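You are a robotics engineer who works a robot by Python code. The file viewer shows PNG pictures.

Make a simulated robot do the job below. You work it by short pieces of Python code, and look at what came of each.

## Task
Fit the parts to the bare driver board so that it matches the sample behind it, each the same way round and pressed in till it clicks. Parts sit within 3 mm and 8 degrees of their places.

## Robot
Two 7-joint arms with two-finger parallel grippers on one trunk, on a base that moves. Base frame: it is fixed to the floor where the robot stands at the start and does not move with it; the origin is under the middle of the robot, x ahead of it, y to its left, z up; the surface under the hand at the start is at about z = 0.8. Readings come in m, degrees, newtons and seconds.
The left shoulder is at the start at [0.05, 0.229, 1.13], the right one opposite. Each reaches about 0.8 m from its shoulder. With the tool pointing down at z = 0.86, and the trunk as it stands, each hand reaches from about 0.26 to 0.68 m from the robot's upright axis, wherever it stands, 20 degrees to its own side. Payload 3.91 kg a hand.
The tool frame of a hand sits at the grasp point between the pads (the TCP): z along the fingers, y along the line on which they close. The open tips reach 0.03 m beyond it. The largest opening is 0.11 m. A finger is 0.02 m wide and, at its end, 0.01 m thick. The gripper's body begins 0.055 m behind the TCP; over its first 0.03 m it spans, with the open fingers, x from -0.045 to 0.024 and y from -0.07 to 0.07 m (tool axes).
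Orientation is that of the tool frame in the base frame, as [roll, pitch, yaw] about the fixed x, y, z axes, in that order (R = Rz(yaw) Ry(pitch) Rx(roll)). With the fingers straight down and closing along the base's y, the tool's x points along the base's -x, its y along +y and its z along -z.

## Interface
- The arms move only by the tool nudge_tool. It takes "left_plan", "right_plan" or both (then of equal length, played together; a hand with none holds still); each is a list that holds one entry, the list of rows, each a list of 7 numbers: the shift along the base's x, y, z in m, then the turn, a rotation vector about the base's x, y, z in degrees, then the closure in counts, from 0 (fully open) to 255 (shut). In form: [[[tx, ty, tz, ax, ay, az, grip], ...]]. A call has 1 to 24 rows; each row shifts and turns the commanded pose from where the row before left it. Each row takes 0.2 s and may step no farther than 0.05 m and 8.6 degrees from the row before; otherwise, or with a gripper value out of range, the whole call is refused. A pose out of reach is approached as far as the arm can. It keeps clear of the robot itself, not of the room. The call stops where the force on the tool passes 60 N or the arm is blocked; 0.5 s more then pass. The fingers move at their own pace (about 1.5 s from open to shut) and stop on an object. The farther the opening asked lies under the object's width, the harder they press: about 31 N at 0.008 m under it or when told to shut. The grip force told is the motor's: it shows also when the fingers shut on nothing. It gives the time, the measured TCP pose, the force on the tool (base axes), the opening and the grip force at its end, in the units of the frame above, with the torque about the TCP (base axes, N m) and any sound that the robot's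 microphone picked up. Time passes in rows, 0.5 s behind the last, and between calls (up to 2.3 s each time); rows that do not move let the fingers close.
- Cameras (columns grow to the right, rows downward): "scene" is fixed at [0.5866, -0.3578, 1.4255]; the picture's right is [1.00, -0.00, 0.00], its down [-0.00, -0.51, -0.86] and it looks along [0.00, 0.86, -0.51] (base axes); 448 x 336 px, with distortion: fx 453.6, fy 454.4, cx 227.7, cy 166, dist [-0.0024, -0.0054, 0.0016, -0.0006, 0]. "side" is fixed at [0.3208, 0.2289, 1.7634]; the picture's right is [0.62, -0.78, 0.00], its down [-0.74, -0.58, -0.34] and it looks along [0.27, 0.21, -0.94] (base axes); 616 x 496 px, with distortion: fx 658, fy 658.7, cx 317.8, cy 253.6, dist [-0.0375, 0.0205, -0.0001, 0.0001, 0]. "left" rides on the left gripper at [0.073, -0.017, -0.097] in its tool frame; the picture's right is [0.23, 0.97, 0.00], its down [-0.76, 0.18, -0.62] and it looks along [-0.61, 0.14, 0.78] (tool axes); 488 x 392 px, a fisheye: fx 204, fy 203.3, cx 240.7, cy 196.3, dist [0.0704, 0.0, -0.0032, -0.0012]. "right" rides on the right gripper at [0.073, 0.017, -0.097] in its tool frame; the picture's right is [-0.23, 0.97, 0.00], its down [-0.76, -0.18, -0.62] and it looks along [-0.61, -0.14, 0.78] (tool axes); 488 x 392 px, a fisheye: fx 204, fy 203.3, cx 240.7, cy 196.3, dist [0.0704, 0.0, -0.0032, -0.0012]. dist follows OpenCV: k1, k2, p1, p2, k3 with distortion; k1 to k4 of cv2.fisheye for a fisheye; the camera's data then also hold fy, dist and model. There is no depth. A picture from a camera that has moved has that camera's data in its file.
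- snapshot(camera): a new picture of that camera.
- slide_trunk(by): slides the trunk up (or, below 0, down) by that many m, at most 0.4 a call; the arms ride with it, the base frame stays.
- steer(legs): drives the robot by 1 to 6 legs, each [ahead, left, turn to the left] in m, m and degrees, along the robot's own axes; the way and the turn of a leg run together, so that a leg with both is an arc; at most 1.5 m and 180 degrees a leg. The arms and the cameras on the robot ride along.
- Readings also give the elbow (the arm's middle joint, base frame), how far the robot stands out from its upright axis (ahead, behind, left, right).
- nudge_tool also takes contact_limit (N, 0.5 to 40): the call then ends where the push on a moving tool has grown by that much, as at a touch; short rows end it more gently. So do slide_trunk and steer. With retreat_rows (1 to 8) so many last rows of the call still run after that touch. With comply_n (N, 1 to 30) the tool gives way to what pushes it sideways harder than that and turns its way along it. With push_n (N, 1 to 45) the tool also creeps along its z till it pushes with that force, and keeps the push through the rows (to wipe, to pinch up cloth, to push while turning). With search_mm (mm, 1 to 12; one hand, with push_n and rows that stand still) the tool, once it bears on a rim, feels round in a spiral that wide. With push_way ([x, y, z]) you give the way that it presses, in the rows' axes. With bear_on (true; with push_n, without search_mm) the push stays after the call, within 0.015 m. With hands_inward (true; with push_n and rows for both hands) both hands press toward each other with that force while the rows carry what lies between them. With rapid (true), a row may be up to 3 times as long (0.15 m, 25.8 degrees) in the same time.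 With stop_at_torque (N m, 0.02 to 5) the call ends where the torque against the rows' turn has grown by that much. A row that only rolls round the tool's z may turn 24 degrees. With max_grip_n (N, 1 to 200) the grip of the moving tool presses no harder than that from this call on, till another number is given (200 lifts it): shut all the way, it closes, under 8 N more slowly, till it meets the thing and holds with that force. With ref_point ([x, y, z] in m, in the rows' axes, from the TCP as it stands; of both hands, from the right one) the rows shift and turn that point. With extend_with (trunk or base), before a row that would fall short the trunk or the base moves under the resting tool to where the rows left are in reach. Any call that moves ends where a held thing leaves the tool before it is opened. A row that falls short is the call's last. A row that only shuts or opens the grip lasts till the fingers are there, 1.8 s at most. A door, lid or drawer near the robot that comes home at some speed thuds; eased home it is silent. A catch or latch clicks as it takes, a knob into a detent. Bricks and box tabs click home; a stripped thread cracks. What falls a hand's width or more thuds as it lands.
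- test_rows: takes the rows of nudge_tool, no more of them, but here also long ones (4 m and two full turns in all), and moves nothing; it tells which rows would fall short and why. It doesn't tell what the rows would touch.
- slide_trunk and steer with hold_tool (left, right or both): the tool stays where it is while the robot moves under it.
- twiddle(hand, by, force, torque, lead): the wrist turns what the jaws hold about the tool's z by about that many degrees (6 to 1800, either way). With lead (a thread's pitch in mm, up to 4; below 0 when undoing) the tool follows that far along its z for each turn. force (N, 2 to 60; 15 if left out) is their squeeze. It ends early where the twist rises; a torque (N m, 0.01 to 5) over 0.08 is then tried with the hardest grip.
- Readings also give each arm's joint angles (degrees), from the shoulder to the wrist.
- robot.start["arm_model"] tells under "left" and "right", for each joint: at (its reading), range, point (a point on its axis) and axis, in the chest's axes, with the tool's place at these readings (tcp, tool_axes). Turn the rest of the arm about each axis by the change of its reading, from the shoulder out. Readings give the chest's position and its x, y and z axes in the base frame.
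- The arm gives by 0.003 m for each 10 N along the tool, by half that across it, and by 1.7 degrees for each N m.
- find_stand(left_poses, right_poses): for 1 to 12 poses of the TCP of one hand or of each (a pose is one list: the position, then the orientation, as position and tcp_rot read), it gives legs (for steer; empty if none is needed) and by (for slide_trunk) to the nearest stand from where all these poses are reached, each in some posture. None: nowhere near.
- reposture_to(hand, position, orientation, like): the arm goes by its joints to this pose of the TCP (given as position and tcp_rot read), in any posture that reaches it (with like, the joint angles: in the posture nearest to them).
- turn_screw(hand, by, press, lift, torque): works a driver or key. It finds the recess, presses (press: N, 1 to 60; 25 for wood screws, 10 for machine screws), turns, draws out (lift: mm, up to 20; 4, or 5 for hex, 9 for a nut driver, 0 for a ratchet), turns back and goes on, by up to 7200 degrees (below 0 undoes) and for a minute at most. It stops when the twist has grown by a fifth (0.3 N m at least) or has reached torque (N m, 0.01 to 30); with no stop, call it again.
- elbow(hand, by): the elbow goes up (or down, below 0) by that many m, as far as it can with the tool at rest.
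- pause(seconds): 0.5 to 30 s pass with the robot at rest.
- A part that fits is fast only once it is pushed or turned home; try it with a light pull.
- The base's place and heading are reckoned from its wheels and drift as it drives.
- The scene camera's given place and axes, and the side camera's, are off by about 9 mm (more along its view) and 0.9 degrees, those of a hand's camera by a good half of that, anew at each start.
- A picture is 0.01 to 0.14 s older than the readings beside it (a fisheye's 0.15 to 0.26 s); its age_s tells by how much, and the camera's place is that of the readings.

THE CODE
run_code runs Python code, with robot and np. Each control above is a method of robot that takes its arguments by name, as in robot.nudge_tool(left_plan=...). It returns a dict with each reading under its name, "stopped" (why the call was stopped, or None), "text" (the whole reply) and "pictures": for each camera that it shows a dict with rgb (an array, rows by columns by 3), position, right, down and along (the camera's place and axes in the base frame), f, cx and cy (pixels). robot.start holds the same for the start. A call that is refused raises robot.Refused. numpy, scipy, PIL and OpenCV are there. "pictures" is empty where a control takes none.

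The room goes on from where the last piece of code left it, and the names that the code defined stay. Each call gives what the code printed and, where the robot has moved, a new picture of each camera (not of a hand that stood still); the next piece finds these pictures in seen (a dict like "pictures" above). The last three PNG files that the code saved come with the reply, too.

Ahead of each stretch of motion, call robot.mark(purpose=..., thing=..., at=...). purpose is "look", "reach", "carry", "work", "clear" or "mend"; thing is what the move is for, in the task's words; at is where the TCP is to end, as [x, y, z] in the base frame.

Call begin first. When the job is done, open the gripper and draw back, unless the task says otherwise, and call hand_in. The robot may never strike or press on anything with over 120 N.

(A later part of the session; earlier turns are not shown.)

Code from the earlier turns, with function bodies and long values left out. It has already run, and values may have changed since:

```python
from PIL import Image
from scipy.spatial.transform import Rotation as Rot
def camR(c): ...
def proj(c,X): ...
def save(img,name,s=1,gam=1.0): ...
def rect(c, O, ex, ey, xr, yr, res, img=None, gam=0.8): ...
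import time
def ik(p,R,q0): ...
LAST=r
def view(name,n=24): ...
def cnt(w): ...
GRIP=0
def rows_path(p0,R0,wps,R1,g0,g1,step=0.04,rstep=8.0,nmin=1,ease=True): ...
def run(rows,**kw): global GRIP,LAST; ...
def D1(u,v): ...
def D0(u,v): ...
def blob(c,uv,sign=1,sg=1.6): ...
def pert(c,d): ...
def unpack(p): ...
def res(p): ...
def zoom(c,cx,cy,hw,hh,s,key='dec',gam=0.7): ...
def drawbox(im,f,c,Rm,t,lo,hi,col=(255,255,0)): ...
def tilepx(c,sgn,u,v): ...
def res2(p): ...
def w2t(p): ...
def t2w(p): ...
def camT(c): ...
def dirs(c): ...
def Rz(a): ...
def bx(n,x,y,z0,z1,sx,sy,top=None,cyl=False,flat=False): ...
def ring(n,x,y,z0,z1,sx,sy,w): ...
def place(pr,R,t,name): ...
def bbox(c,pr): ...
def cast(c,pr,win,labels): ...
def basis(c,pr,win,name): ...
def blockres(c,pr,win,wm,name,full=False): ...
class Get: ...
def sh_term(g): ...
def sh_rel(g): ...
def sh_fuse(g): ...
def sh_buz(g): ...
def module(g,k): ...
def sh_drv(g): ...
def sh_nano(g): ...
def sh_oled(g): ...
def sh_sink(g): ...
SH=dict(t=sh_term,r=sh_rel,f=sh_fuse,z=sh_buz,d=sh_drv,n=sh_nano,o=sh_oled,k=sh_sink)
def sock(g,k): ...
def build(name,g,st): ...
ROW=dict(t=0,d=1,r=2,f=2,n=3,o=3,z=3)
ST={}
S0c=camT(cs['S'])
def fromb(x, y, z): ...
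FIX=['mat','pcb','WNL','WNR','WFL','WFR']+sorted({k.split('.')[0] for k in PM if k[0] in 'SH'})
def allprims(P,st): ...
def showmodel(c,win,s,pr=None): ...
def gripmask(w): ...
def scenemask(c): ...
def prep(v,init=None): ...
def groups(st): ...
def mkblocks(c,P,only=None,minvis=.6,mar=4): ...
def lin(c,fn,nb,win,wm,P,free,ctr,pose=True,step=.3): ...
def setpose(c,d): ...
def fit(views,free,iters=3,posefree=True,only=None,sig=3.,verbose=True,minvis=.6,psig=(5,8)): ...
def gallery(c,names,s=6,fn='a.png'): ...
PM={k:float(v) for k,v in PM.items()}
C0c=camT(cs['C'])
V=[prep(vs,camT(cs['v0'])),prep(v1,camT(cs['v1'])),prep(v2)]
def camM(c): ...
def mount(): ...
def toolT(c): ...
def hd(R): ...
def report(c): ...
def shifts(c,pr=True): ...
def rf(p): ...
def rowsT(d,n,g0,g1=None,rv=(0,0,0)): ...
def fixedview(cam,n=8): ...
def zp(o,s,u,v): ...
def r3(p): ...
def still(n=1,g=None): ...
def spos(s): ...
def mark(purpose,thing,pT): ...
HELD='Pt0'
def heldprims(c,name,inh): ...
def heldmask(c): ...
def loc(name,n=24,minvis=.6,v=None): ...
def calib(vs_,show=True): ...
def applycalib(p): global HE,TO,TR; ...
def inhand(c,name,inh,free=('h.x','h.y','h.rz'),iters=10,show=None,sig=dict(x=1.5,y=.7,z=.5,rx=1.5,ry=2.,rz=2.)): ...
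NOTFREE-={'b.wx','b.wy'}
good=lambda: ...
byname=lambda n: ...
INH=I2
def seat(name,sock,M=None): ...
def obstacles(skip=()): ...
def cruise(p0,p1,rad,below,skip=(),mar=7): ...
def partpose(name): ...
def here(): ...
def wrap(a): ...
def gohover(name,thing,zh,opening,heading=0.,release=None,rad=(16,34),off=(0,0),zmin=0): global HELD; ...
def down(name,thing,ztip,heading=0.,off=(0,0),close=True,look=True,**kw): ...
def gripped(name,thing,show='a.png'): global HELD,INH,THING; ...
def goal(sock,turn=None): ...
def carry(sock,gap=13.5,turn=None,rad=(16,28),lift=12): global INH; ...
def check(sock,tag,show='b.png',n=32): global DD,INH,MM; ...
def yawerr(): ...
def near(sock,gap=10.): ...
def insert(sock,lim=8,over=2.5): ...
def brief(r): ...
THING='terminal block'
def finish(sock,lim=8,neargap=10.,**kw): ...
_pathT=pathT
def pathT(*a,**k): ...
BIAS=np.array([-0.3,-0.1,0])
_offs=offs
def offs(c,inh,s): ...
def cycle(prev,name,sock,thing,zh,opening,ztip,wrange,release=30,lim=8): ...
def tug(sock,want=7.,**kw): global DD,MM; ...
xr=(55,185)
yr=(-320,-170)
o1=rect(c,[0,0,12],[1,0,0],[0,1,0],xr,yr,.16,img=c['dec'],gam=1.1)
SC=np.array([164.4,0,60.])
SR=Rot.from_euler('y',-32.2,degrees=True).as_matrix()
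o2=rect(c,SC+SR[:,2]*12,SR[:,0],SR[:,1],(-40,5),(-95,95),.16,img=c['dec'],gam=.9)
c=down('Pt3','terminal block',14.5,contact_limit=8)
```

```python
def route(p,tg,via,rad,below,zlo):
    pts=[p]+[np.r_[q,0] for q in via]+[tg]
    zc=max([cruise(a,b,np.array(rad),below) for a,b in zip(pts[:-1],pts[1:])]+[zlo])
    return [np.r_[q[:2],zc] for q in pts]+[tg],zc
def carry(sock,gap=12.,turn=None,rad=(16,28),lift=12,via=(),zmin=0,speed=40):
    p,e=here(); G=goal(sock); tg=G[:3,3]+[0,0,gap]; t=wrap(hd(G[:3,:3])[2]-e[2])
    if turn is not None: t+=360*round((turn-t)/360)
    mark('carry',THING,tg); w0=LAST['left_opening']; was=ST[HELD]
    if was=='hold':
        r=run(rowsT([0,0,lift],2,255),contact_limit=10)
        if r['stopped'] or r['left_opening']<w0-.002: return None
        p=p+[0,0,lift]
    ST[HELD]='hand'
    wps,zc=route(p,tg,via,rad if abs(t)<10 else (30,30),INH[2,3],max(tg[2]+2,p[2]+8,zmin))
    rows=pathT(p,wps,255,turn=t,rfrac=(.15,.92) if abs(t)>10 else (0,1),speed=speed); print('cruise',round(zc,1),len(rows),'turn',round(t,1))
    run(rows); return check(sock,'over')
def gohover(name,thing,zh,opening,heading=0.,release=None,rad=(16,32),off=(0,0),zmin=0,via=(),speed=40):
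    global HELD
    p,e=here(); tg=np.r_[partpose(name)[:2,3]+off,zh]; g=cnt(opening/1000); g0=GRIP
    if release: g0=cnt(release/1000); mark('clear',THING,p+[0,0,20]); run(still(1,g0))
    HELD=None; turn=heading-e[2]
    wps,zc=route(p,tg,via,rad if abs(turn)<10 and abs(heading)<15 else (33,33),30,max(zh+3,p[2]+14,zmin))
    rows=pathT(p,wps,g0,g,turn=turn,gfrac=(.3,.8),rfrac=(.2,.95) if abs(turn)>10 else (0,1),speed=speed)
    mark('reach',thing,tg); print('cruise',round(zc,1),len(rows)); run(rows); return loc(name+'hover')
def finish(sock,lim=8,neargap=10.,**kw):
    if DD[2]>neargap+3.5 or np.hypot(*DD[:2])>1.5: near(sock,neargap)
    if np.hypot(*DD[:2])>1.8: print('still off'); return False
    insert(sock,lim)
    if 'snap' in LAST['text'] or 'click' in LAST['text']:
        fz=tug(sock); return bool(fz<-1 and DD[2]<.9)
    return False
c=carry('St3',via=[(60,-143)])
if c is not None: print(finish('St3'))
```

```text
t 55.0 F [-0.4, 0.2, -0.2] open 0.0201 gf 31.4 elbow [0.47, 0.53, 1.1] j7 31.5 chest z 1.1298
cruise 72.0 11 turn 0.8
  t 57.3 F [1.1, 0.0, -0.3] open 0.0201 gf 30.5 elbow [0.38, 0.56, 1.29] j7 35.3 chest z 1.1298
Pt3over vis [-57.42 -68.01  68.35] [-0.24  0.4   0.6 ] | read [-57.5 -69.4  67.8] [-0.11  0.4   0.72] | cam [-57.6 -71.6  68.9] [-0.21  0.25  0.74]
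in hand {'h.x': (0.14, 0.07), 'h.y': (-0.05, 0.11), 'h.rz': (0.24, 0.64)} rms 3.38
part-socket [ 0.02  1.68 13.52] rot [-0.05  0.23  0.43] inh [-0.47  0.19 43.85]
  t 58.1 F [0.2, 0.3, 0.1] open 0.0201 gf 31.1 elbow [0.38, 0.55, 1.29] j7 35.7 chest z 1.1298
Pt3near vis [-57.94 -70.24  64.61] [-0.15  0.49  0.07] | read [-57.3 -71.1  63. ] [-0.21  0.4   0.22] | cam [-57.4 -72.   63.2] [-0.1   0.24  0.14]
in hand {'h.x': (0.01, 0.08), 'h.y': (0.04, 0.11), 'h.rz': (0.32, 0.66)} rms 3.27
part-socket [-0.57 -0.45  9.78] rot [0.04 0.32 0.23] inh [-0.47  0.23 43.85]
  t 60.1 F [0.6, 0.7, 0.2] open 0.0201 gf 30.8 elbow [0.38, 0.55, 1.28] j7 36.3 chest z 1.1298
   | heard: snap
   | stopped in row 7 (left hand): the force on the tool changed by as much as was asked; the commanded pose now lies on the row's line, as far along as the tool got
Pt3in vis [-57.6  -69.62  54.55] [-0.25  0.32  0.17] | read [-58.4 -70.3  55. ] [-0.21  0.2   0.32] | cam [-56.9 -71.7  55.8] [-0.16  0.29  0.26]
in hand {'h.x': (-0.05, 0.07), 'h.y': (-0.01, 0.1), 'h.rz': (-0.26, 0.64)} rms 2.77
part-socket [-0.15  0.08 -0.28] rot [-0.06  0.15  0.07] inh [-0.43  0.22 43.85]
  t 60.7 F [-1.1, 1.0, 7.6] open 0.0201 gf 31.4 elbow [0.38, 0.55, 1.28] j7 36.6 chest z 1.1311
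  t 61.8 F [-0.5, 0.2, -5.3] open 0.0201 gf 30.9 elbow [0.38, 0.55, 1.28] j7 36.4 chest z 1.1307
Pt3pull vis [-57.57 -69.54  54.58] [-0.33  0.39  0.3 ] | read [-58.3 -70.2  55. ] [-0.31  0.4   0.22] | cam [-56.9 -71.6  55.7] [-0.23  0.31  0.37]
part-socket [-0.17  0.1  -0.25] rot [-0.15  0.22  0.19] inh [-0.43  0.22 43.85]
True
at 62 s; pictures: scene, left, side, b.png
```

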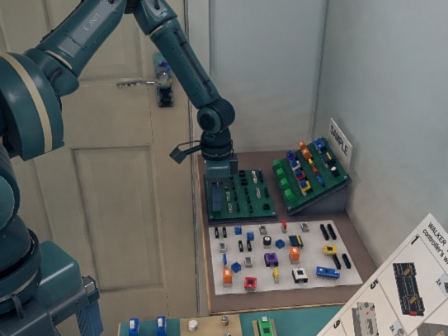

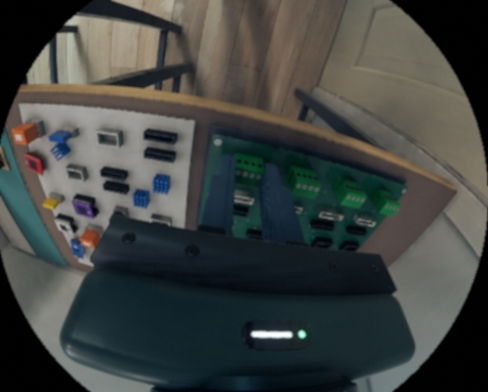

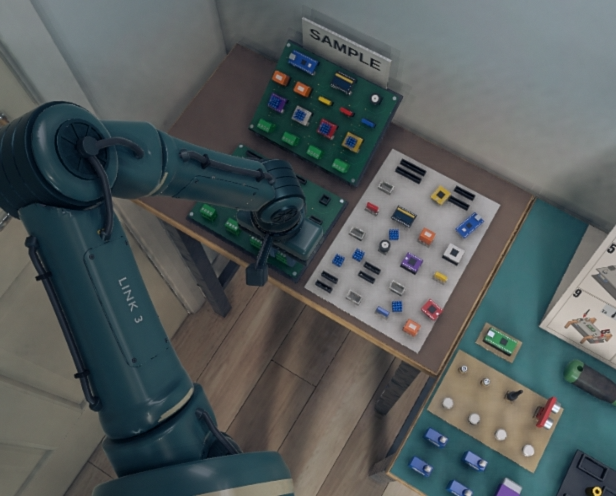

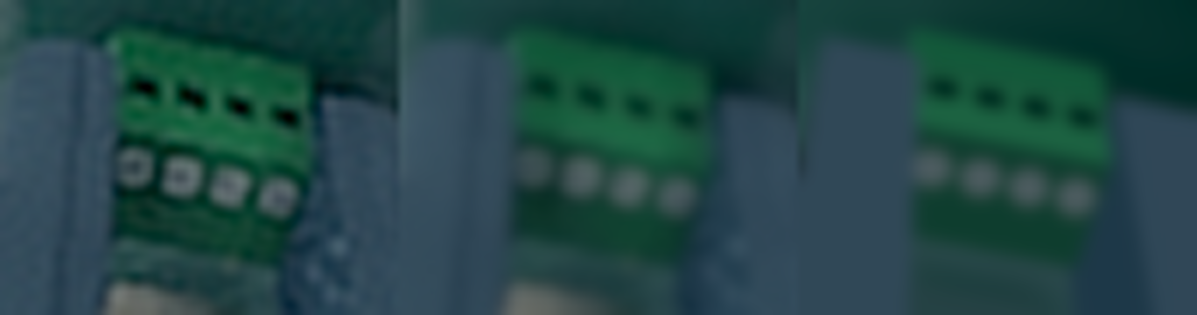

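```python
seat('Pt3','St3')
PM['r.lcx']=0.;PM['r.lcy']=0.
_sh_rel=sh_rel
def sh_rel(g):
    pr=_sh_rel(g); pr[1]['c']=pr[1]['c']+[g('r.lcx'),g('r.lcy'),0]; return pr
SH['r']=sh_rel
def isfree(k): return k not in NOTFREE and not k.endswith(('.dx','.dy','.dz','.da'))
use=[S0c,C0c]+[byname(n) for n in('mat1','T1down','T1over','Pt1hover','Pt2hover','Pt2over','Pt3hover','Pt3grip','Pt3over')]
P0=dict(PM); t=time.time(); o=fit(use,[k for k in PM if isfree(k)],3,sig=1.0); print(time.time()-t)
print({k:(v[0],round(v[0]-P0[k],2)) for k,v in o.items() if abs(v[0]-P0[k])>.15})
```

```text
0 {'S': (44, 3.64), 'C': (44, 4.01), 'mat1': (33, 3.16), 'T1down': (20, 3.45), 'T1over': (27, 3.58), 'Pt1hover': (29, 3.31), 'Pt2hover': (34, 3.69), 'Pt2over': (26, 3.73), 'Pt3hover': (18, 3.85), 'Pt3grip': (15, 4.02), 'Pt3over': (25, 3.74)} step 1.24
1 {'S': (44, 3.64), 'C': (44, 3.99), 'mat1': (33, 3.17), 'T1down': (20, 3.46), 'T1over': (27, 3.57), 'Pt1hover': (29, 3.31), 'Pt2hover': (34, 3.64), 'Pt2over': (26, 3.69), 'Pt3hover': (18, 3.76), 'Pt3grip': (15, 3.96), 'Pt3over': (25, 3.69)} step 0.94
2 {'S': (44, 3.65), 'C': (44, 3.99), 'mat1': (33, 3.17), 'T1down': (20, 3.47), 'T1over': (27, 3.56), 'Pt1hover': (29, 3.33), 'Pt2hover': (34, 3.63), 'Pt2over': (26, 3.68), 'Pt3hover': (18, 3.74), 'Pt3grip': (15, 3.94), 'Pt3over': (25, 3.67)} step 0.97
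74.2354211807251
{'t.z0': (9.65, np.float64(-0.2)), 't.sx': (13.1, np.float64(-0.16)), 't.sy': (20.33, np.float64(0.28)), 't.ez': (13.56, np.float64(-0.2)), 't.kx': (12.89, np.float64(0.22)), 't.ky': (22.25, np.float64(0.32)), 'r.z0': (12.78, np.float64(-0.4)), 'r.sy': (19.25, np.float64(-0.27)), 'r.ky': (20.82, np.float64(0.18)), 'f.z1': (21.52, np.float64(0.38)), 'f.sy': (17.93, np.float64(0.42)), 'z.z1': (19.75, np.float64(0.33)), 'z.ld': (10.6, np.float64(-0.35)), 'z.ky': (13.73, np.float64(-0.17)), 'm.hz': (6.8, np.float64(-0.15)), 'd.sx': (20.94, np.float64(0.37)), 'd.sy': (26.18, np.float64(0.48)), 'd.hl': (22.76, np.float64(0.34)), 'd.pd': (4.0, np.float64(-0.17)), 'n.z1': (11.93, np.float64(0.15)), 'n.sy': (42.59, np.float64(-0.23)), 'n.hl': (40.21, np.float64(-0.24)), 'n.uy': (17.34, np.float64(-0.19)), 'o.z1': (10.39, np.float64(0.26)), 'o.sx': (22.56, np.float64(-0.5)), 'o.sy': (33.16, np.float64(0.27)), 'o.hl': (31.5, np.float64(-0.39)), 'o.gh': (2.37, np.float64(0.18)), 'o.gx': (15.69, np.float64(-0.9)), 'o.yw': (3.41, np.float64(0.39)), 'k.zb': (6.32, np.float64(-0.22)), 's.h': (8.53, np.float64(0.16)), 'b.wy': (95.65, np.float64(0.28)), 'St3.y': (-69.86, np.float64(-0.19)), 'Sd3.y': (-69.84, np.float64(-0.24)), 'Sf1.y': (-40.51, np.float64(-0.16)), 'Sf2.y': (-78.75, np.float64(-0.38)), 'So0.y': (-14.47, np.float64(-0.22)), 'Sz0.y': (-72.96, np.float64(-0.34)), 'Ht0.y': (-191.45, np.float64(-0.36)), 'Ht1.x': (-8.03, np.float64(0.16)), 'Ht1.y': (-239.6, np.float64(-0.26)), 'Ht2.y': (-143.27, np.float64(-0.37)), 'Ht3.x': (130.22, np.float64(0.23)), 'Ht3.y': (-143.27, np.float64(-0.34)), 'Hr0.y': (-287.7, np.float64(-0.17)), 'Hf0.y': (-287.44, np.float64(-0.42)), 'Hf1.y': (-143.3, np.float64(-0.19)), 'Hz0.y': (-191.44, np.float64(-0.43)), 'Hd0.y': (-239.57, np.float64(-0.35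)), 'Hd1.y': (-287.64, np.float64(-0.41)), 'Ho0.y': (-192.49, np.float64(-0.49)), 'Hd2.y': (-143.28, np.float64(-0.41)), 'Hd3.y': (-191.43, np.float64(-0.43)), 'Hn1.y': (-162.89, np.float64(-0.28)), 'Ho1.x': (176.21, np.float64(-0.19)), 'Ho1.y': (-255.37, np.float64(-0.51)), 'Pd2.y': (-300.54, np.float64(-0.43)), 'Pd3.x': (160.7, np.float64(-0.19)), 'Pd3.y': (-224.7, np.float64(-0.43)), 'Pn0.x': (138.29, np.float64(-0.22)), 'Pn0.y': (-287.23, np.float64(-0.39)), 'Pk0.y': (-141.06, np.float64(-0.43)), 'Pk1.y': (-163.1, np.float64(-0.36)), 'Pk2.y': (-253.57, np.float64(-0.36)), 'Pk2.a': (33.26, -0.65), 'Pk3.y': (-193.3, np.float64(-0.37)), 'Pk3.a': (31.43, 0.89), 't.kh': (8.25, np.float64(0.35)), 'f.kh': (7.9, np.float64(0.17)), 'r.lcy': (-0.45, -0.45)}
at 62 s; pictures: none, as the robot has not moved
```

```python
SST={'Pt0':'St0','Pt1':'St1','Pt2':'St2','Pt3':'St3','Pd0':'Sd0','Pd1':'Sd1','Pd2':'Sd2','Pd3':'Sd3','Pr0':'Sr0','Pr1':'Sr1','Pf0':'Sf0','Pf1':'Sf1','Pf2':'Sf2','Pn0':'Sn0','Po0':'So0','Pz0':'Sz0','Pk0':'Sd0','Pk1':'Sd1','Pk2':'Sd2','Pk3':'Sd3'}
PMsave=dict(PM)
for n in SST:
    for k in('dx','dy','dz','da'): PM[n+'.'+k]=0.
    if n[1]=='k': PM[n+'.dz']=13.2
def tosample(c):
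    o=dict(c); o['position']=SR.T@(c['position']-SC)+[0,0,PM['b.z']]; o['right'],o['down'],o['along']=camR(c)@SR; o['st']=SST; o['name']='s'+c['name']
    o['mask']=c.get('gm',np.ones(c['avg'].shape[:2],np.float32)); return o
SV=[tosample(c) for c in(S0c,C0c,byname('stand'),byname('Pt3hover'),byname('Pt3grip'))]
only=[n for n in FIX if n[0] in'SW']
fit(SV,[],14,only=only,verbose=False,psig=(3,10))
fr=[n+'.'+k for n in SST if n[1] in 'kr' for k in('dx','dy','dz')]+['Pd0.dz','Pd1.dz','Pd2.dz','Pd3.dz','Pn0.dz','Po0.dz','Pz0.dz','Pf0.dz','r.lcx','r.lcy']+['Pk%d.da'%i for i in range(4)]
o=fit(SV,fr,4,only=only,sig=1.5,verbose=False); print(o)
c=SV[0]; uv=proj(c,[[x,y,z] for x in(-75,75) for y in(-100,100) for z in(10,35)]); win=(int(uv[:,0].min()),int(uv[:,1].min()),int(uv[:,0].max()),int(uv[:,1].max()))
pr=sum([p for n,p in allprims(PM,SST).items() if n[0]!='H' and n!='mat'],[]); im=showmodel(c,win,1,pr); h=im.shape[0]//2; save(np.hstack([im[:h],im[h:]]),'a.png',4.3,.8)
PM.clear(); PM.update(PMsave); print(PM['r.lcx'],PM['r.lcy'])
```

```text
{'Pr0.dx': (-0.03, 0.07), 'Pr0.dy': (-0.69, 0.13), 'Pr0.dz': (-0.59, 0.15), 'Pr1.dx': (-0.13, 0.06), 'Pr1.dy': (-0.7, 0.11), 'Pr1.dz': (-0.24, 0.1), 'Pk0.dx': (0.35, 0.1), 'Pk0.dy': (-0.43, 0.23), 'Pk0.dz': (14.96, 0.32), 'Pk1.dx': (0.37, 0.07), 'Pk1.dy': (-0.33, 0.16), 'Pk1.dz': (14.81, 0.22), 'Pk2.dx': (0.35, 0.07), 'Pk2.dy': (0.27, 0.18), 'Pk2.dz': (14.7, 0.19), 'Pk3.dx': (0.34, 0.07), 'Pk3.dy': (-0.09, 0.16), 'Pk3.dz': (14.62, 0.25), 'Pd0.dz': (1.31, 0.21), 'Pd1.dz': (0.73, 0.12), 'Pd2.dz': (1.22, 0.2), 'Pd3.dz': (1.56, 0.19), 'Pn0.dz': (0.65, 0.21), 'Po0.dz': (1.77, 0.24), 'Pz0.dz': (-0.74, 0.12), 'Pf0.dz': (-0.68, 0.22), 'r.lcx': (0.34, 0.07), 'r.lcy': (0.19, 0.1), 'Pk0.da': (-0.46, 0.85), 'Pk1.da': (-1.09, 0.65), 'Pk2.da': (-0.16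, 0.59), 'Pk3.da': (-0.6, 0.53)}
0.05374214368074864 -0.4539592004963075
at 62 s; pictures: a.png
```

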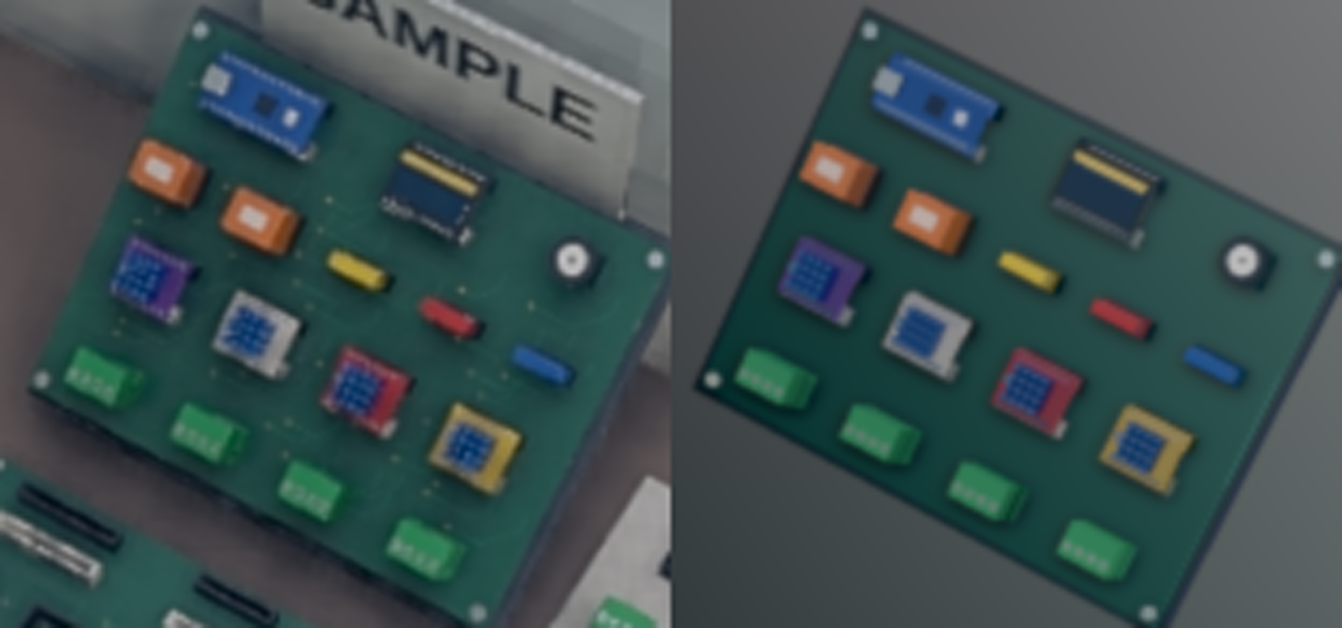

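```python
PM['r.lcx']=0.;PM['r.lcy']=0.; NOTFREE|={'r.lcx','r.lcy'}
PM['s.hb']=PM['s.h']; PM['s.hw']=PM['s.h']
_build=build
def build(name,g,st):
    if name[0]=='S' and name[1] in 'dno':
        k=name[1]; pr=ring('n',-g(k+'.r'),0,0,g('s.hw'),g('s.mw'),g(k+'.ky'),g('s.w'))+ring('f',g(k+'.r'),0,0,g('s.hb'),g('s.mw'),g(k+'.ky'),g('s.w'))
        return place(pr,np.eye(3),np.array([g('row%d'%ROW[k]),g(name+'.y'),g('b.z')]),name)
    return _build(name,g,st)
print(fit(use,['s.h','s.hb','s.hw','s.w','s.mw','row1','row3','d.r','n.r','o.r','d.ky','n.ky','o.ky','d.z1','o.z1','d.sy','d.sx'],4,posefree=False,sig=1,verbose=False))
for c in V: fit([c],[],5,verbose=False)
good=lambda:[c for c in V if c['name'] not in('T1hover','stand','Pt1over') and not c['name'].endswith('in')]
p=calib(good()); applycalib(p); report(V[-1])
c=byname('Pt2hover'); gallery(byname('Pt3hover'),['Hd0','Ho0','Hd1','So0','Sz0'],5,'a.png')
a,f=zoom(byname('Pt1hover'),236,200,22,18,16); Image.fromarray(a).save('b.png')
```

```text
{'s.h': (8.56, 0.03), 's.hb': (8.42, 0.07), 's.hw': (8.5, 0.03), 's.w': (1.21, 0.03), 's.mw': (6.28, 0.02), 'row1': (-17.32, 0.02), 'row3': (56.92, 0.02), 'd.r': (8.44, 0.01), 'n.r': (7.93, 0.02), 'o.r': (9.96, 0.02), 'd.ky': (26.1, 0.03), 'n.ky': (44.25, 0.09), 'o.ky': (33.95, 0.06), 'd.z1': (12.1, 0.03), 'o.z1': (10.41, 0.05), 'd.sy': (26.21, 0.07), 'd.sx': (21.0, 0.08)}
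scale% -0.47 table [-0.27 -1.55 -0.2  -2.73 -0.93  0.34] mount [-0.   -0.   -0.01 -1.97  2.26  1.27] sd [0.16 0.85 0.6  0.96 1.37 1.57 1.59 0.4  0.6  1.   1.66 1.48 1.55]
rms [0.36 0.62 0.63 0.09 0.07 0.06]
Pt3in vis [-57.03 -69.18  54.25] [-0.06  0.27  0.24] | read [-58.  -68.9  55.1] [-0.05  0.23  0.31] | cam [-56.5 -70.3  55.8] [-0.    0.33  0.24]
at 62 s; pictures: a.png, b.png
```

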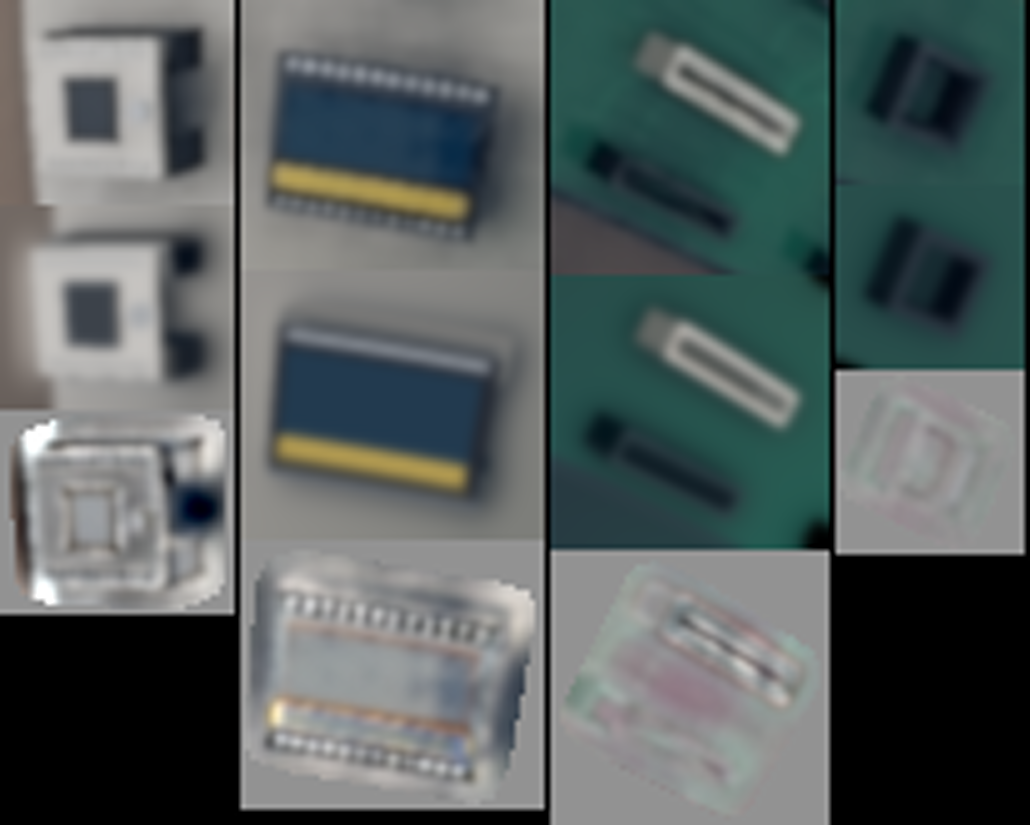

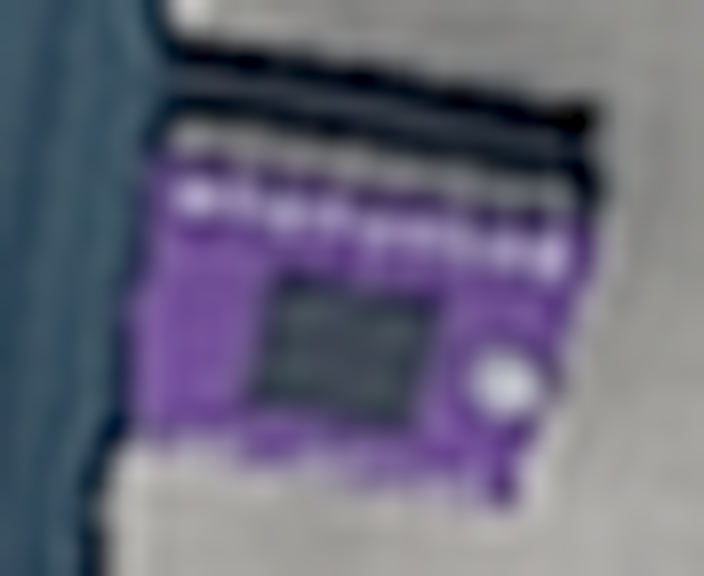

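```python
c=gohover('Pd0','purple driver',50,35,release=30)
c=down('Pd0','purple driver',9.8,close=False,contact_limit=5)
a,f=zoom(c,248,175,45,32,10); Image.fromarray(a).save('a.png'); print(partpose('Pd0')[:3,3])
cs1=fixedview('scene'); M=toolT(c); w=c['open']*500+.9
uv=proj(cs1,M[:3,3]+M[:3,:3]@[0,-25,25])[0]
a,f=zoom(cs1,uv[0],uv[1],14,14,18); b=a.copy(); drawbox(b,f,cs1,M[:3,:3],M[:3,3],(-9.2,-w-10,5),(9.2,-w,30)); Image.fromarray(np.hstack([a,b])).save('b.png')
```

```text
t 62.8 F [-0.3, -0.4, -0.1] open 0.0298 gf 0.1 elbow [0.38, 0.55, 1.28] j7 36.3 chest z 1.1308
cruise 70.6 12
  t 65.3 F [-0.4, 0.6, 0.5] open 0.035 gf 0.0 elbow [0.47, 0.54, 1.1] j7 57.8 chest z 1.1308
Pd0hover vis [  38.79 -239.43   52.39] [0.19 0.25 0.02] | read [  38.9 -240.1   52.1] [0.15 0.43 0.01] | cam [  38.7 -239.8   51.9] [0.18 0.32 0.08]
  t 66.4 F [-0.5, 0.0, -0.7] open 0.035 gf 0.1 elbow [0.47, 0.53, 1.09] j7 57.6 chest z 1.1308
Pd0down vis [  37.77 -238.03   39.71] [ 0.11  0.16 -0.02] | read [  37.9 -237.5   38.5] [0.15 0.43 0.01] | cam [  38.1 -237.9   38.3] [0.16 0.31 0.02]
[  37.8617 -238.434     0.    ]
at 66 s; pictures: scene, left, side, a.png, b.png
```

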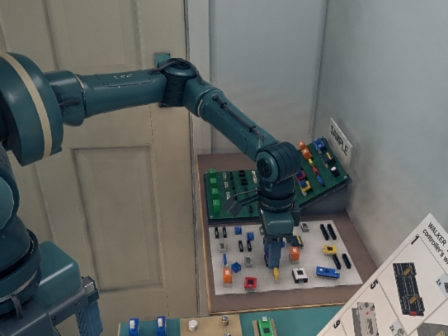

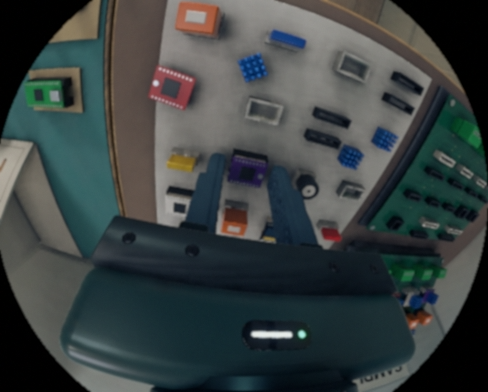

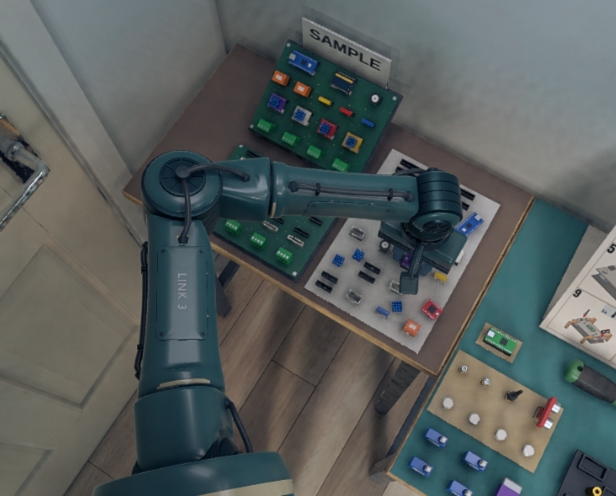

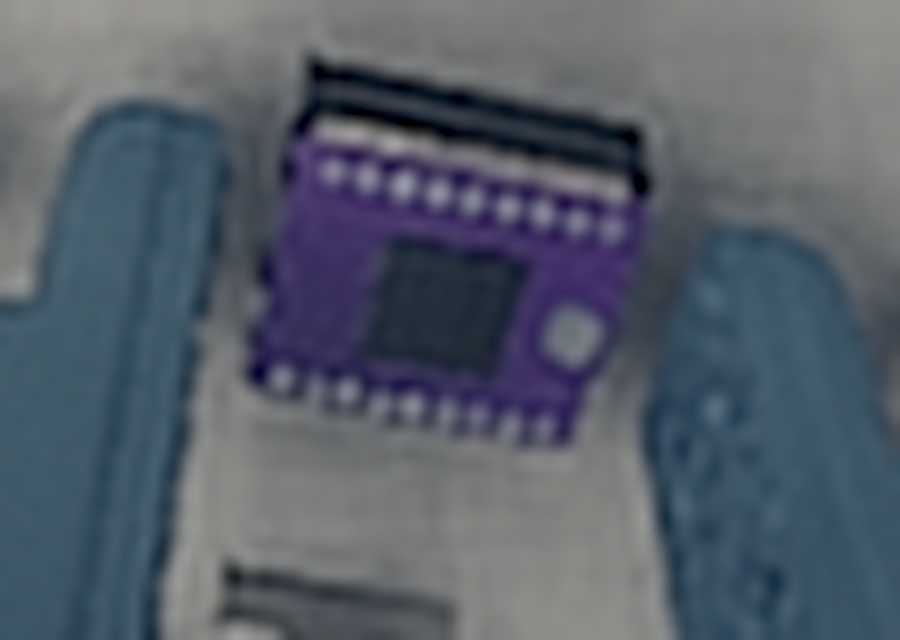

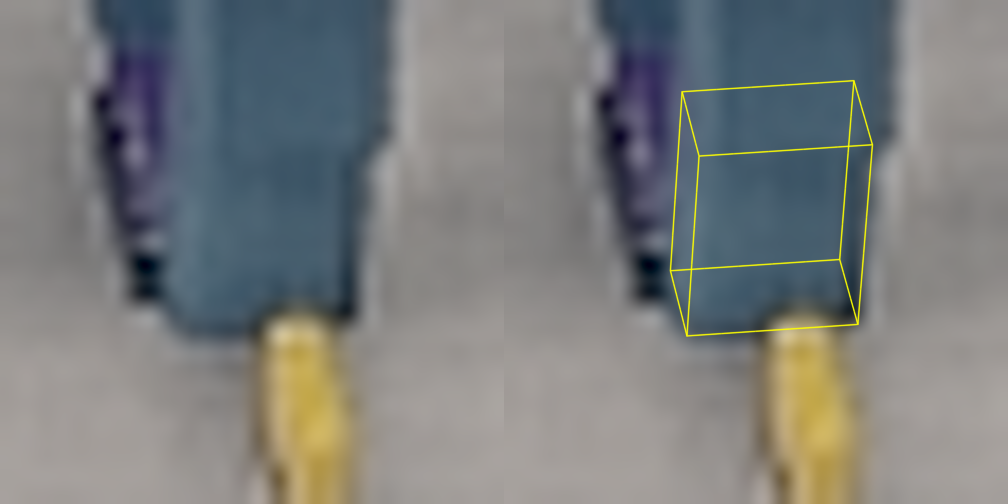

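```python
mark('reach','purple driver',here()[0]); run(still(2,255)); c=gripped('Pd0','purple driver')
if 23<LAST['left_opening']*1000<27: c=carry('Sd0',gap=13)
```

```text
t 67.4 F [-0.4, -0.4, 1.0] open 0.0266 gf 30.8 elbow [0.47, 0.54, 1.1] j7 58.1 chest z 1.1308
Pd0grip vis [  37.51 -238.08   39.64] [ 0.04 -0.34  0.01] | read [  37.  -237.6   38.9] [ 0.05 -0.17  0.  ] | cam [  38.8 -237.9   40.1] [-0.02 -0.17  0.03]
in hand {'h.x': (0.07, 0.1), 'h.y': (0.0, 0.11), 'h.rz': (-0.03, 0.42)} rms 3.49
inh [-0.18 -0.39 39.64] part rot [-0.  0. -0.]
  t 68.5 F [-0.2, -0.6, -3.1] open 0.0266 gf 30.6 elbow [0.47, 0.54, 1.1] j7 58.2 chest z 1.1309
   | stopped in row 2 (left hand): the force on the tool changed by as much as was asked; the commanded pose now lies on the row's line, as far along as the tool got
at 68 s; pictures: scene, left, side, a.png
```

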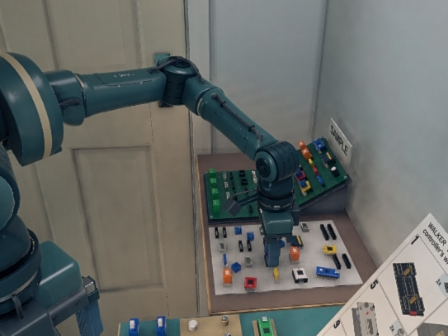

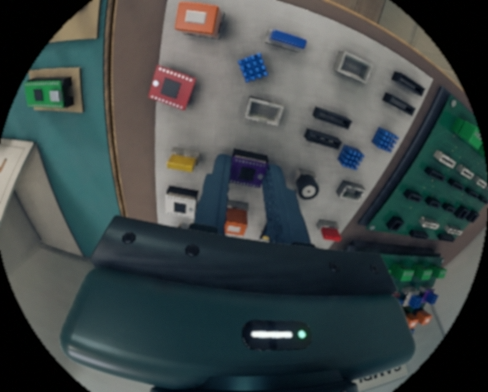

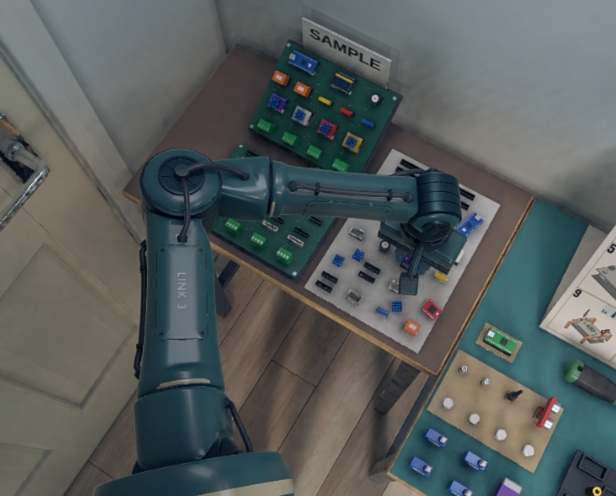

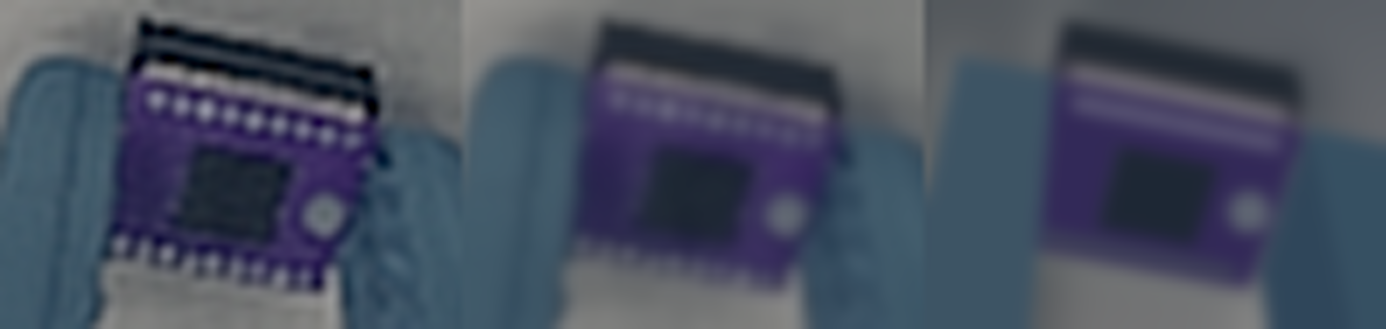

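```python
HELD=None
c=loc('Pd0stuck',40); I=inhand(c,'Pd0',np.linalg.inv(toolT(c))@partpose('Pd0'),free=('h.y','h.z','h.rz'),sig=dict(y=1,z=2,rz=2),show='a.png')
a,f=zoom(c,248,170,32,24,16,gam=.55); M=toolT(c)
Image.fromarray(a).save('b.png')
a,f=zoom(byname('Pt3grip'),130,20,28,19,18,gam=.55); Image.fromarray(a).save('c.png')
```

```text
Pd0stuck vis [  37.53 -238.08   39.64] [ 0.05 -0.32  0.02] | read [  37.  -237.6   38.9] [ 0.05 -0.17  0.  ] | cam [  38.8 -237.9   40. ] [-0.01 -0.16  0.04]
in hand {'h.y': (-0.05, 0.11), 'h.z': (0.25, 0.16), 'h.rz': (-0.08, 0.43)} rms 3.47
at 68 s; pictures: a.png, b.png, c.png
```

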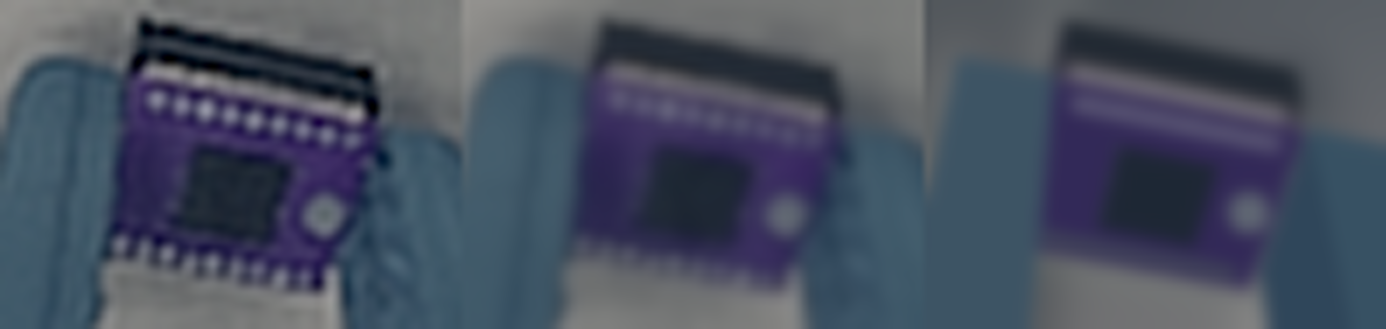

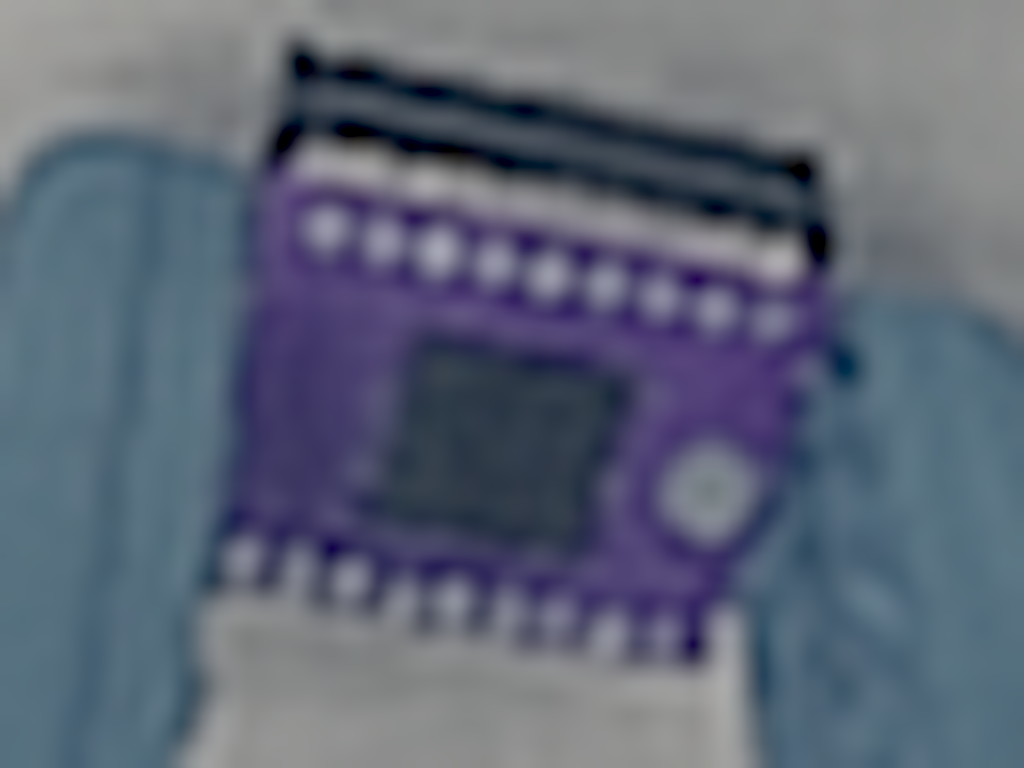

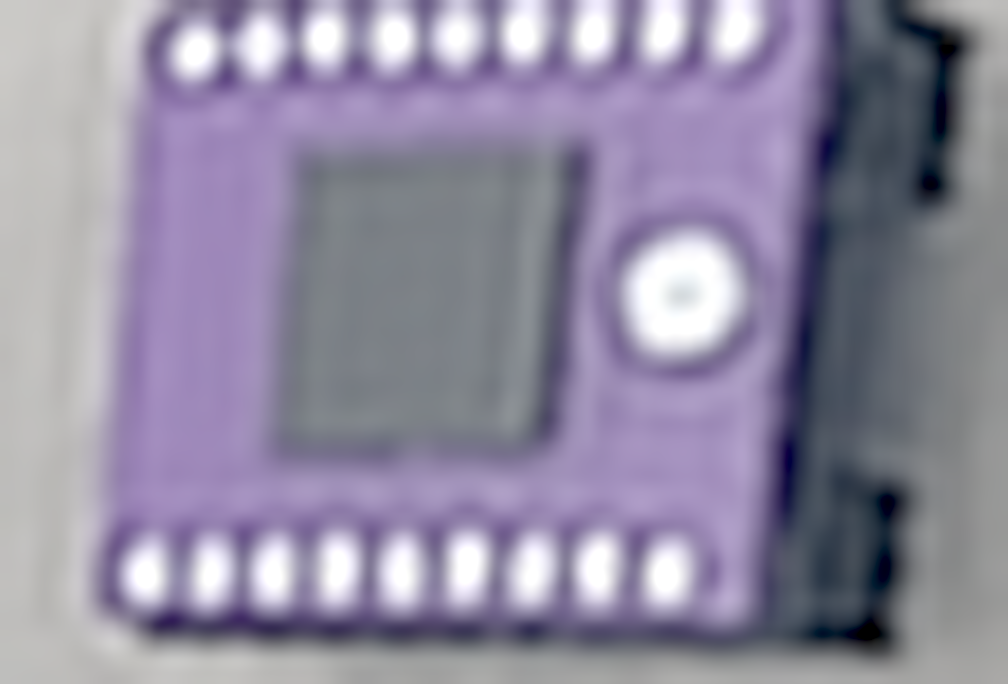

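```python
mark('mend','purple driver',here()[0]+[0,0,1.7])
g=cnt(0.032); run(still(1,g)+rowsT([0,0,.5],1,g)+still(1,g)); c=loc('Pd0up')
if 40.8<here()[0][2]<42.1:
    run(still(2,255)); c=gripped('Pd0','purple driver')
```

```text
t 69.4 F [0.6, -0.4, 0.4] open 0.0318 gf 0.0 elbow [0.47, 0.54, 1.1] j7 58.3 chest z 1.1308
Pd0up vis [  37.61 -238.09   40.93] [ 0.03 -0.38  0.01] | read [  37.3 -237.4   40.8] [ 0.05 -0.17  0.  ] | cam [  36.6 -237.7   41.5] [ 0.06 -0.28  0.06]
  t 70.2 F [-0.1, -0.2, 0.5] open 0.0251 gf 31.2 elbow [0.47, 0.54, 1.1] j7 58.3 chest z 1.1308
Pd0grip vis [  36.88 -238.04   41.  ] [ 0.02 -0.32  0.02] | read [  37.2 -237.4   40.8] [ 0.05 -0.17  0.  ] | cam [  36.5 -237.6   41.4] [ 0.07 -0.27  0.06]
in hand {'h.x': (0.24, 0.09), 'h.y': (-0.08, 0.11), 'h.rz': (-0.19, 0.44)} rms 3.21
inh [-0.98 -0.49 41.  ] part rot [ 0.   0.  -0.2]
at 70 s; pictures: scene, side, a.png
```

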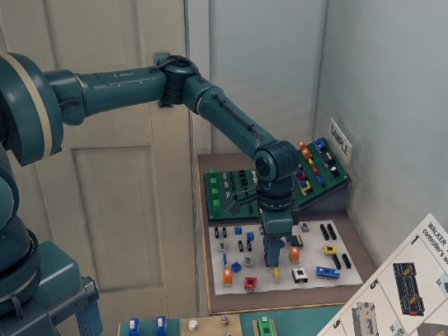

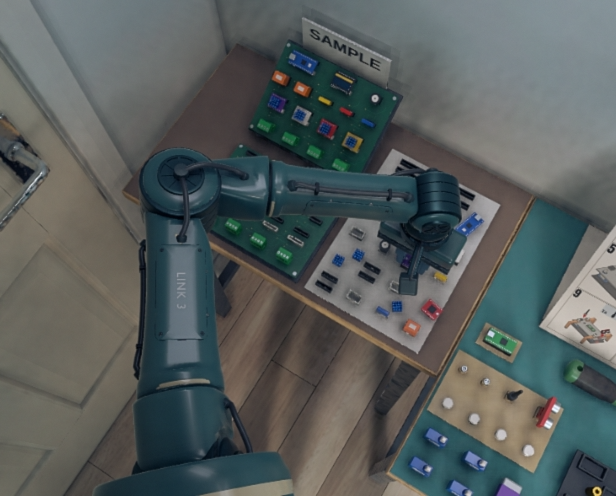

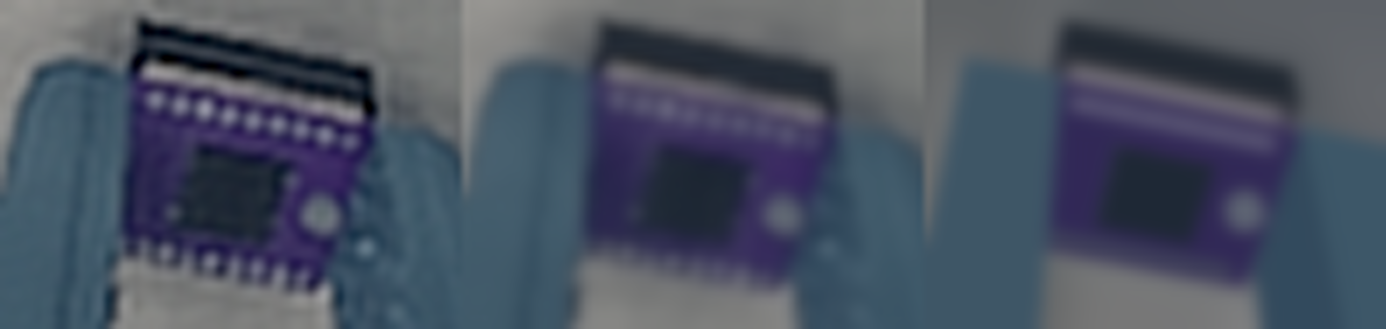

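```python
c=carry('Sd0',gap=12)
```

```text
t 71.2 F [0.0, 1.1, 0.6] open 0.0251 gf 31.2 elbow [0.47, 0.54, 1.11] j7 58.5 chest z 1.1308
cruise 68.0 14 turn 0.2
  t 74.2 F [-0.5, 0.5, 0.0] open 0.0251 gf 31.0 elbow [0.36, 0.58, 1.26] j7 -0.9 chest z 1.1308
Pd0over vis [-17.13  70.94  63.35] [-0.31  0.28 -0.12] | read [-17.1  70.7  62.8] [-0.15  0.14 -0.1 ] | cam [-17.8  70.1  63.8] [-0.18  0.06 -0.05]
in hand {'h.x': (-0.04, 0.11), 'h.y': (0.06, 0.18), 'h.rz': (-1.26, 0.7)} rms 3.54
part-socket [ 0.88  1.51 11.42] rot [-0.34  0.6  -1.59] inh [-0.94 -0.43 41.  ]
at 74 s; pictures: scene, left, side, b.png
```

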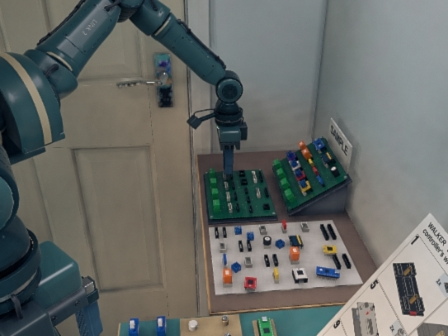

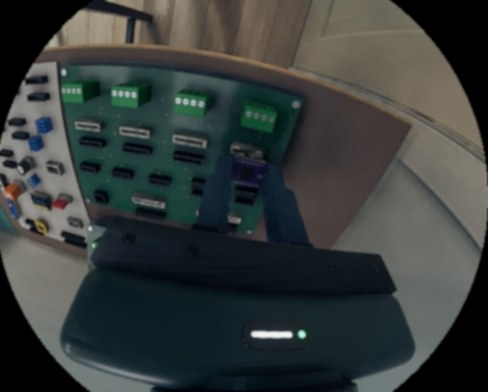

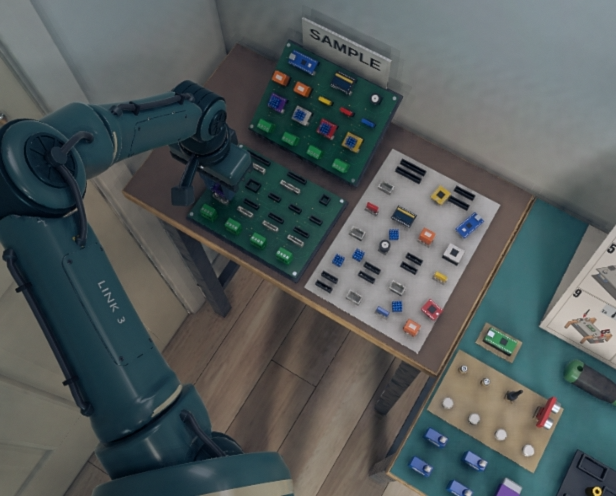

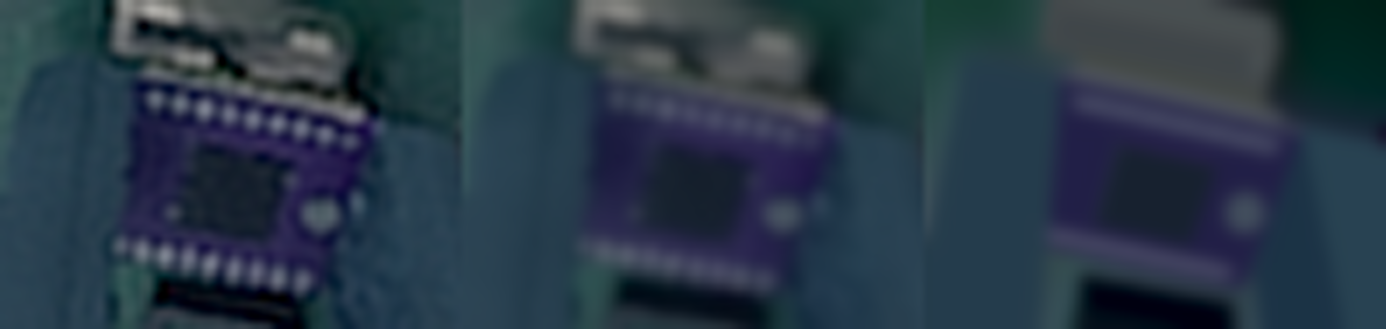

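```python
BIAS=np.array([-0.1,0,0])
def check(sock,tag,show='b.png',n=32):
    global INH,DD,MM
    c=loc(HELD+tag,n); I=inhand(c,HELD,INH,free=('h.x','h.y'),show=show)
    if np.linalg.norm(I[:3,3]-INH[:3,3])>.35: print('SHIFTED in the fingers'); INH=I
    DD,MM=offs(c,INH,sock); return c
cg=byname('Pd0grip'); INH=inhand(cg,'Pd0',np.linalg.inv(toolT(cg))@partpose('Pd0')); DD,MM=offs(V[-1],INH,'Sd0')
near('Sd0',9.0)
if np.hypot(*DD[:2])<1.5: insert('Sd0',8)
```

```text
Traceback (most recent call last):
  File "code48", line 8, in <module>
    cg=byname('Pd0grip'); INH=inhand(cg,'Pd0',np.linalg.inv(toolT(cg))@partpose('Pd0')); DD,MM=offs(V[-1],INH,'Sd0')
                                                                       ~~~~~~~~^^^^^^^
KeyError: 'Pd0.a'
at 74 s; pictures: none, as the robot has not moved
```

```python
def partpose(name):
    M=np.eye(4)
    if name+'.a' not in PM: M[:2,3]=PM['H'+name[1:]+'.x'],PM['H'+name[1:]+'.y']
    else: M[:3,:3]=Rz(PM[name+'.a']); M[:3,3]=[PM[name+'.'+k] for k in 'xyz']
    return M
cg=byname('Pd0grip'); INH=inhand(cg,'Pd0',np.linalg.inv(toolT(cg))@partpose('Pd0')); DD,MM=offs(V[-1],INH,'Sd0')
near('Sd0',9.0)
if np.hypot(*DD[:2])<1.5: insert('Sd0',8)
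```

```text
in hand {'h.x': (0.24, 0.09), 'h.y': (-0.08, 0.11), 'h.rz': (-0.19, 0.44)} rms 3.21
part-socket [ 0.92  1.45 11.42] rot [-0.34  0.6  -0.34] inh [-0.98 -0.49 41.  ]
  t 74.8 F [0.7, -0.8, -0.9] open 0.0251 gf 31.0 elbow [0.36, 0.58, 1.26] j7 0.0 chest z 1.1308
Pd0near vis [-18.15  68.43  62.32] [-0.29  0.22  0.34] | read [-19.   68.1  61.5] [-0.15  0.13  0.3 ] | cam [-19.4  67.4  61.3] [-0.16  0.07  0.43]
in hand {'h.x': (0.22, 0.11), 'h.y': (0.03, 0.17)} rms 3.33
part-socket [-0.06 -1.03 10.38] rot [-0.31  0.54  0.12] inh [-0.98 -0.49 41.  ]
  t 76.5 F [-0.4, -0.8, 0.0] open 0.0251 gf 30.8 elbow [0.36, 0.58, 1.26] j7 -0.1 chest z 1.1307
   | stopped in row 6 (left hand): the force on the tool changed by as much as was asked; the commanded pose now lies on the row's line, as far along as the tool got
Pd0in vis [-18.11  69.85  56.45] [-0.37  0.31  0.37] | read [-18.1  69.7  57. ] [-0.15  0.13  0.3 ] | cam [-18.   69.2  57. ] [-0.07 -0.01  0.4 ]
in hand {'h.x': (0.03, 0.1), 'h.y': (0.02, 0.15)} rms 3.19
part-socket [-0.07  0.33  4.51] rot [-0.4   0.63  0.15] inh [-0.98 -0.49 41.  ]
at 76 s; pictures: scene, left, side, b.png
```

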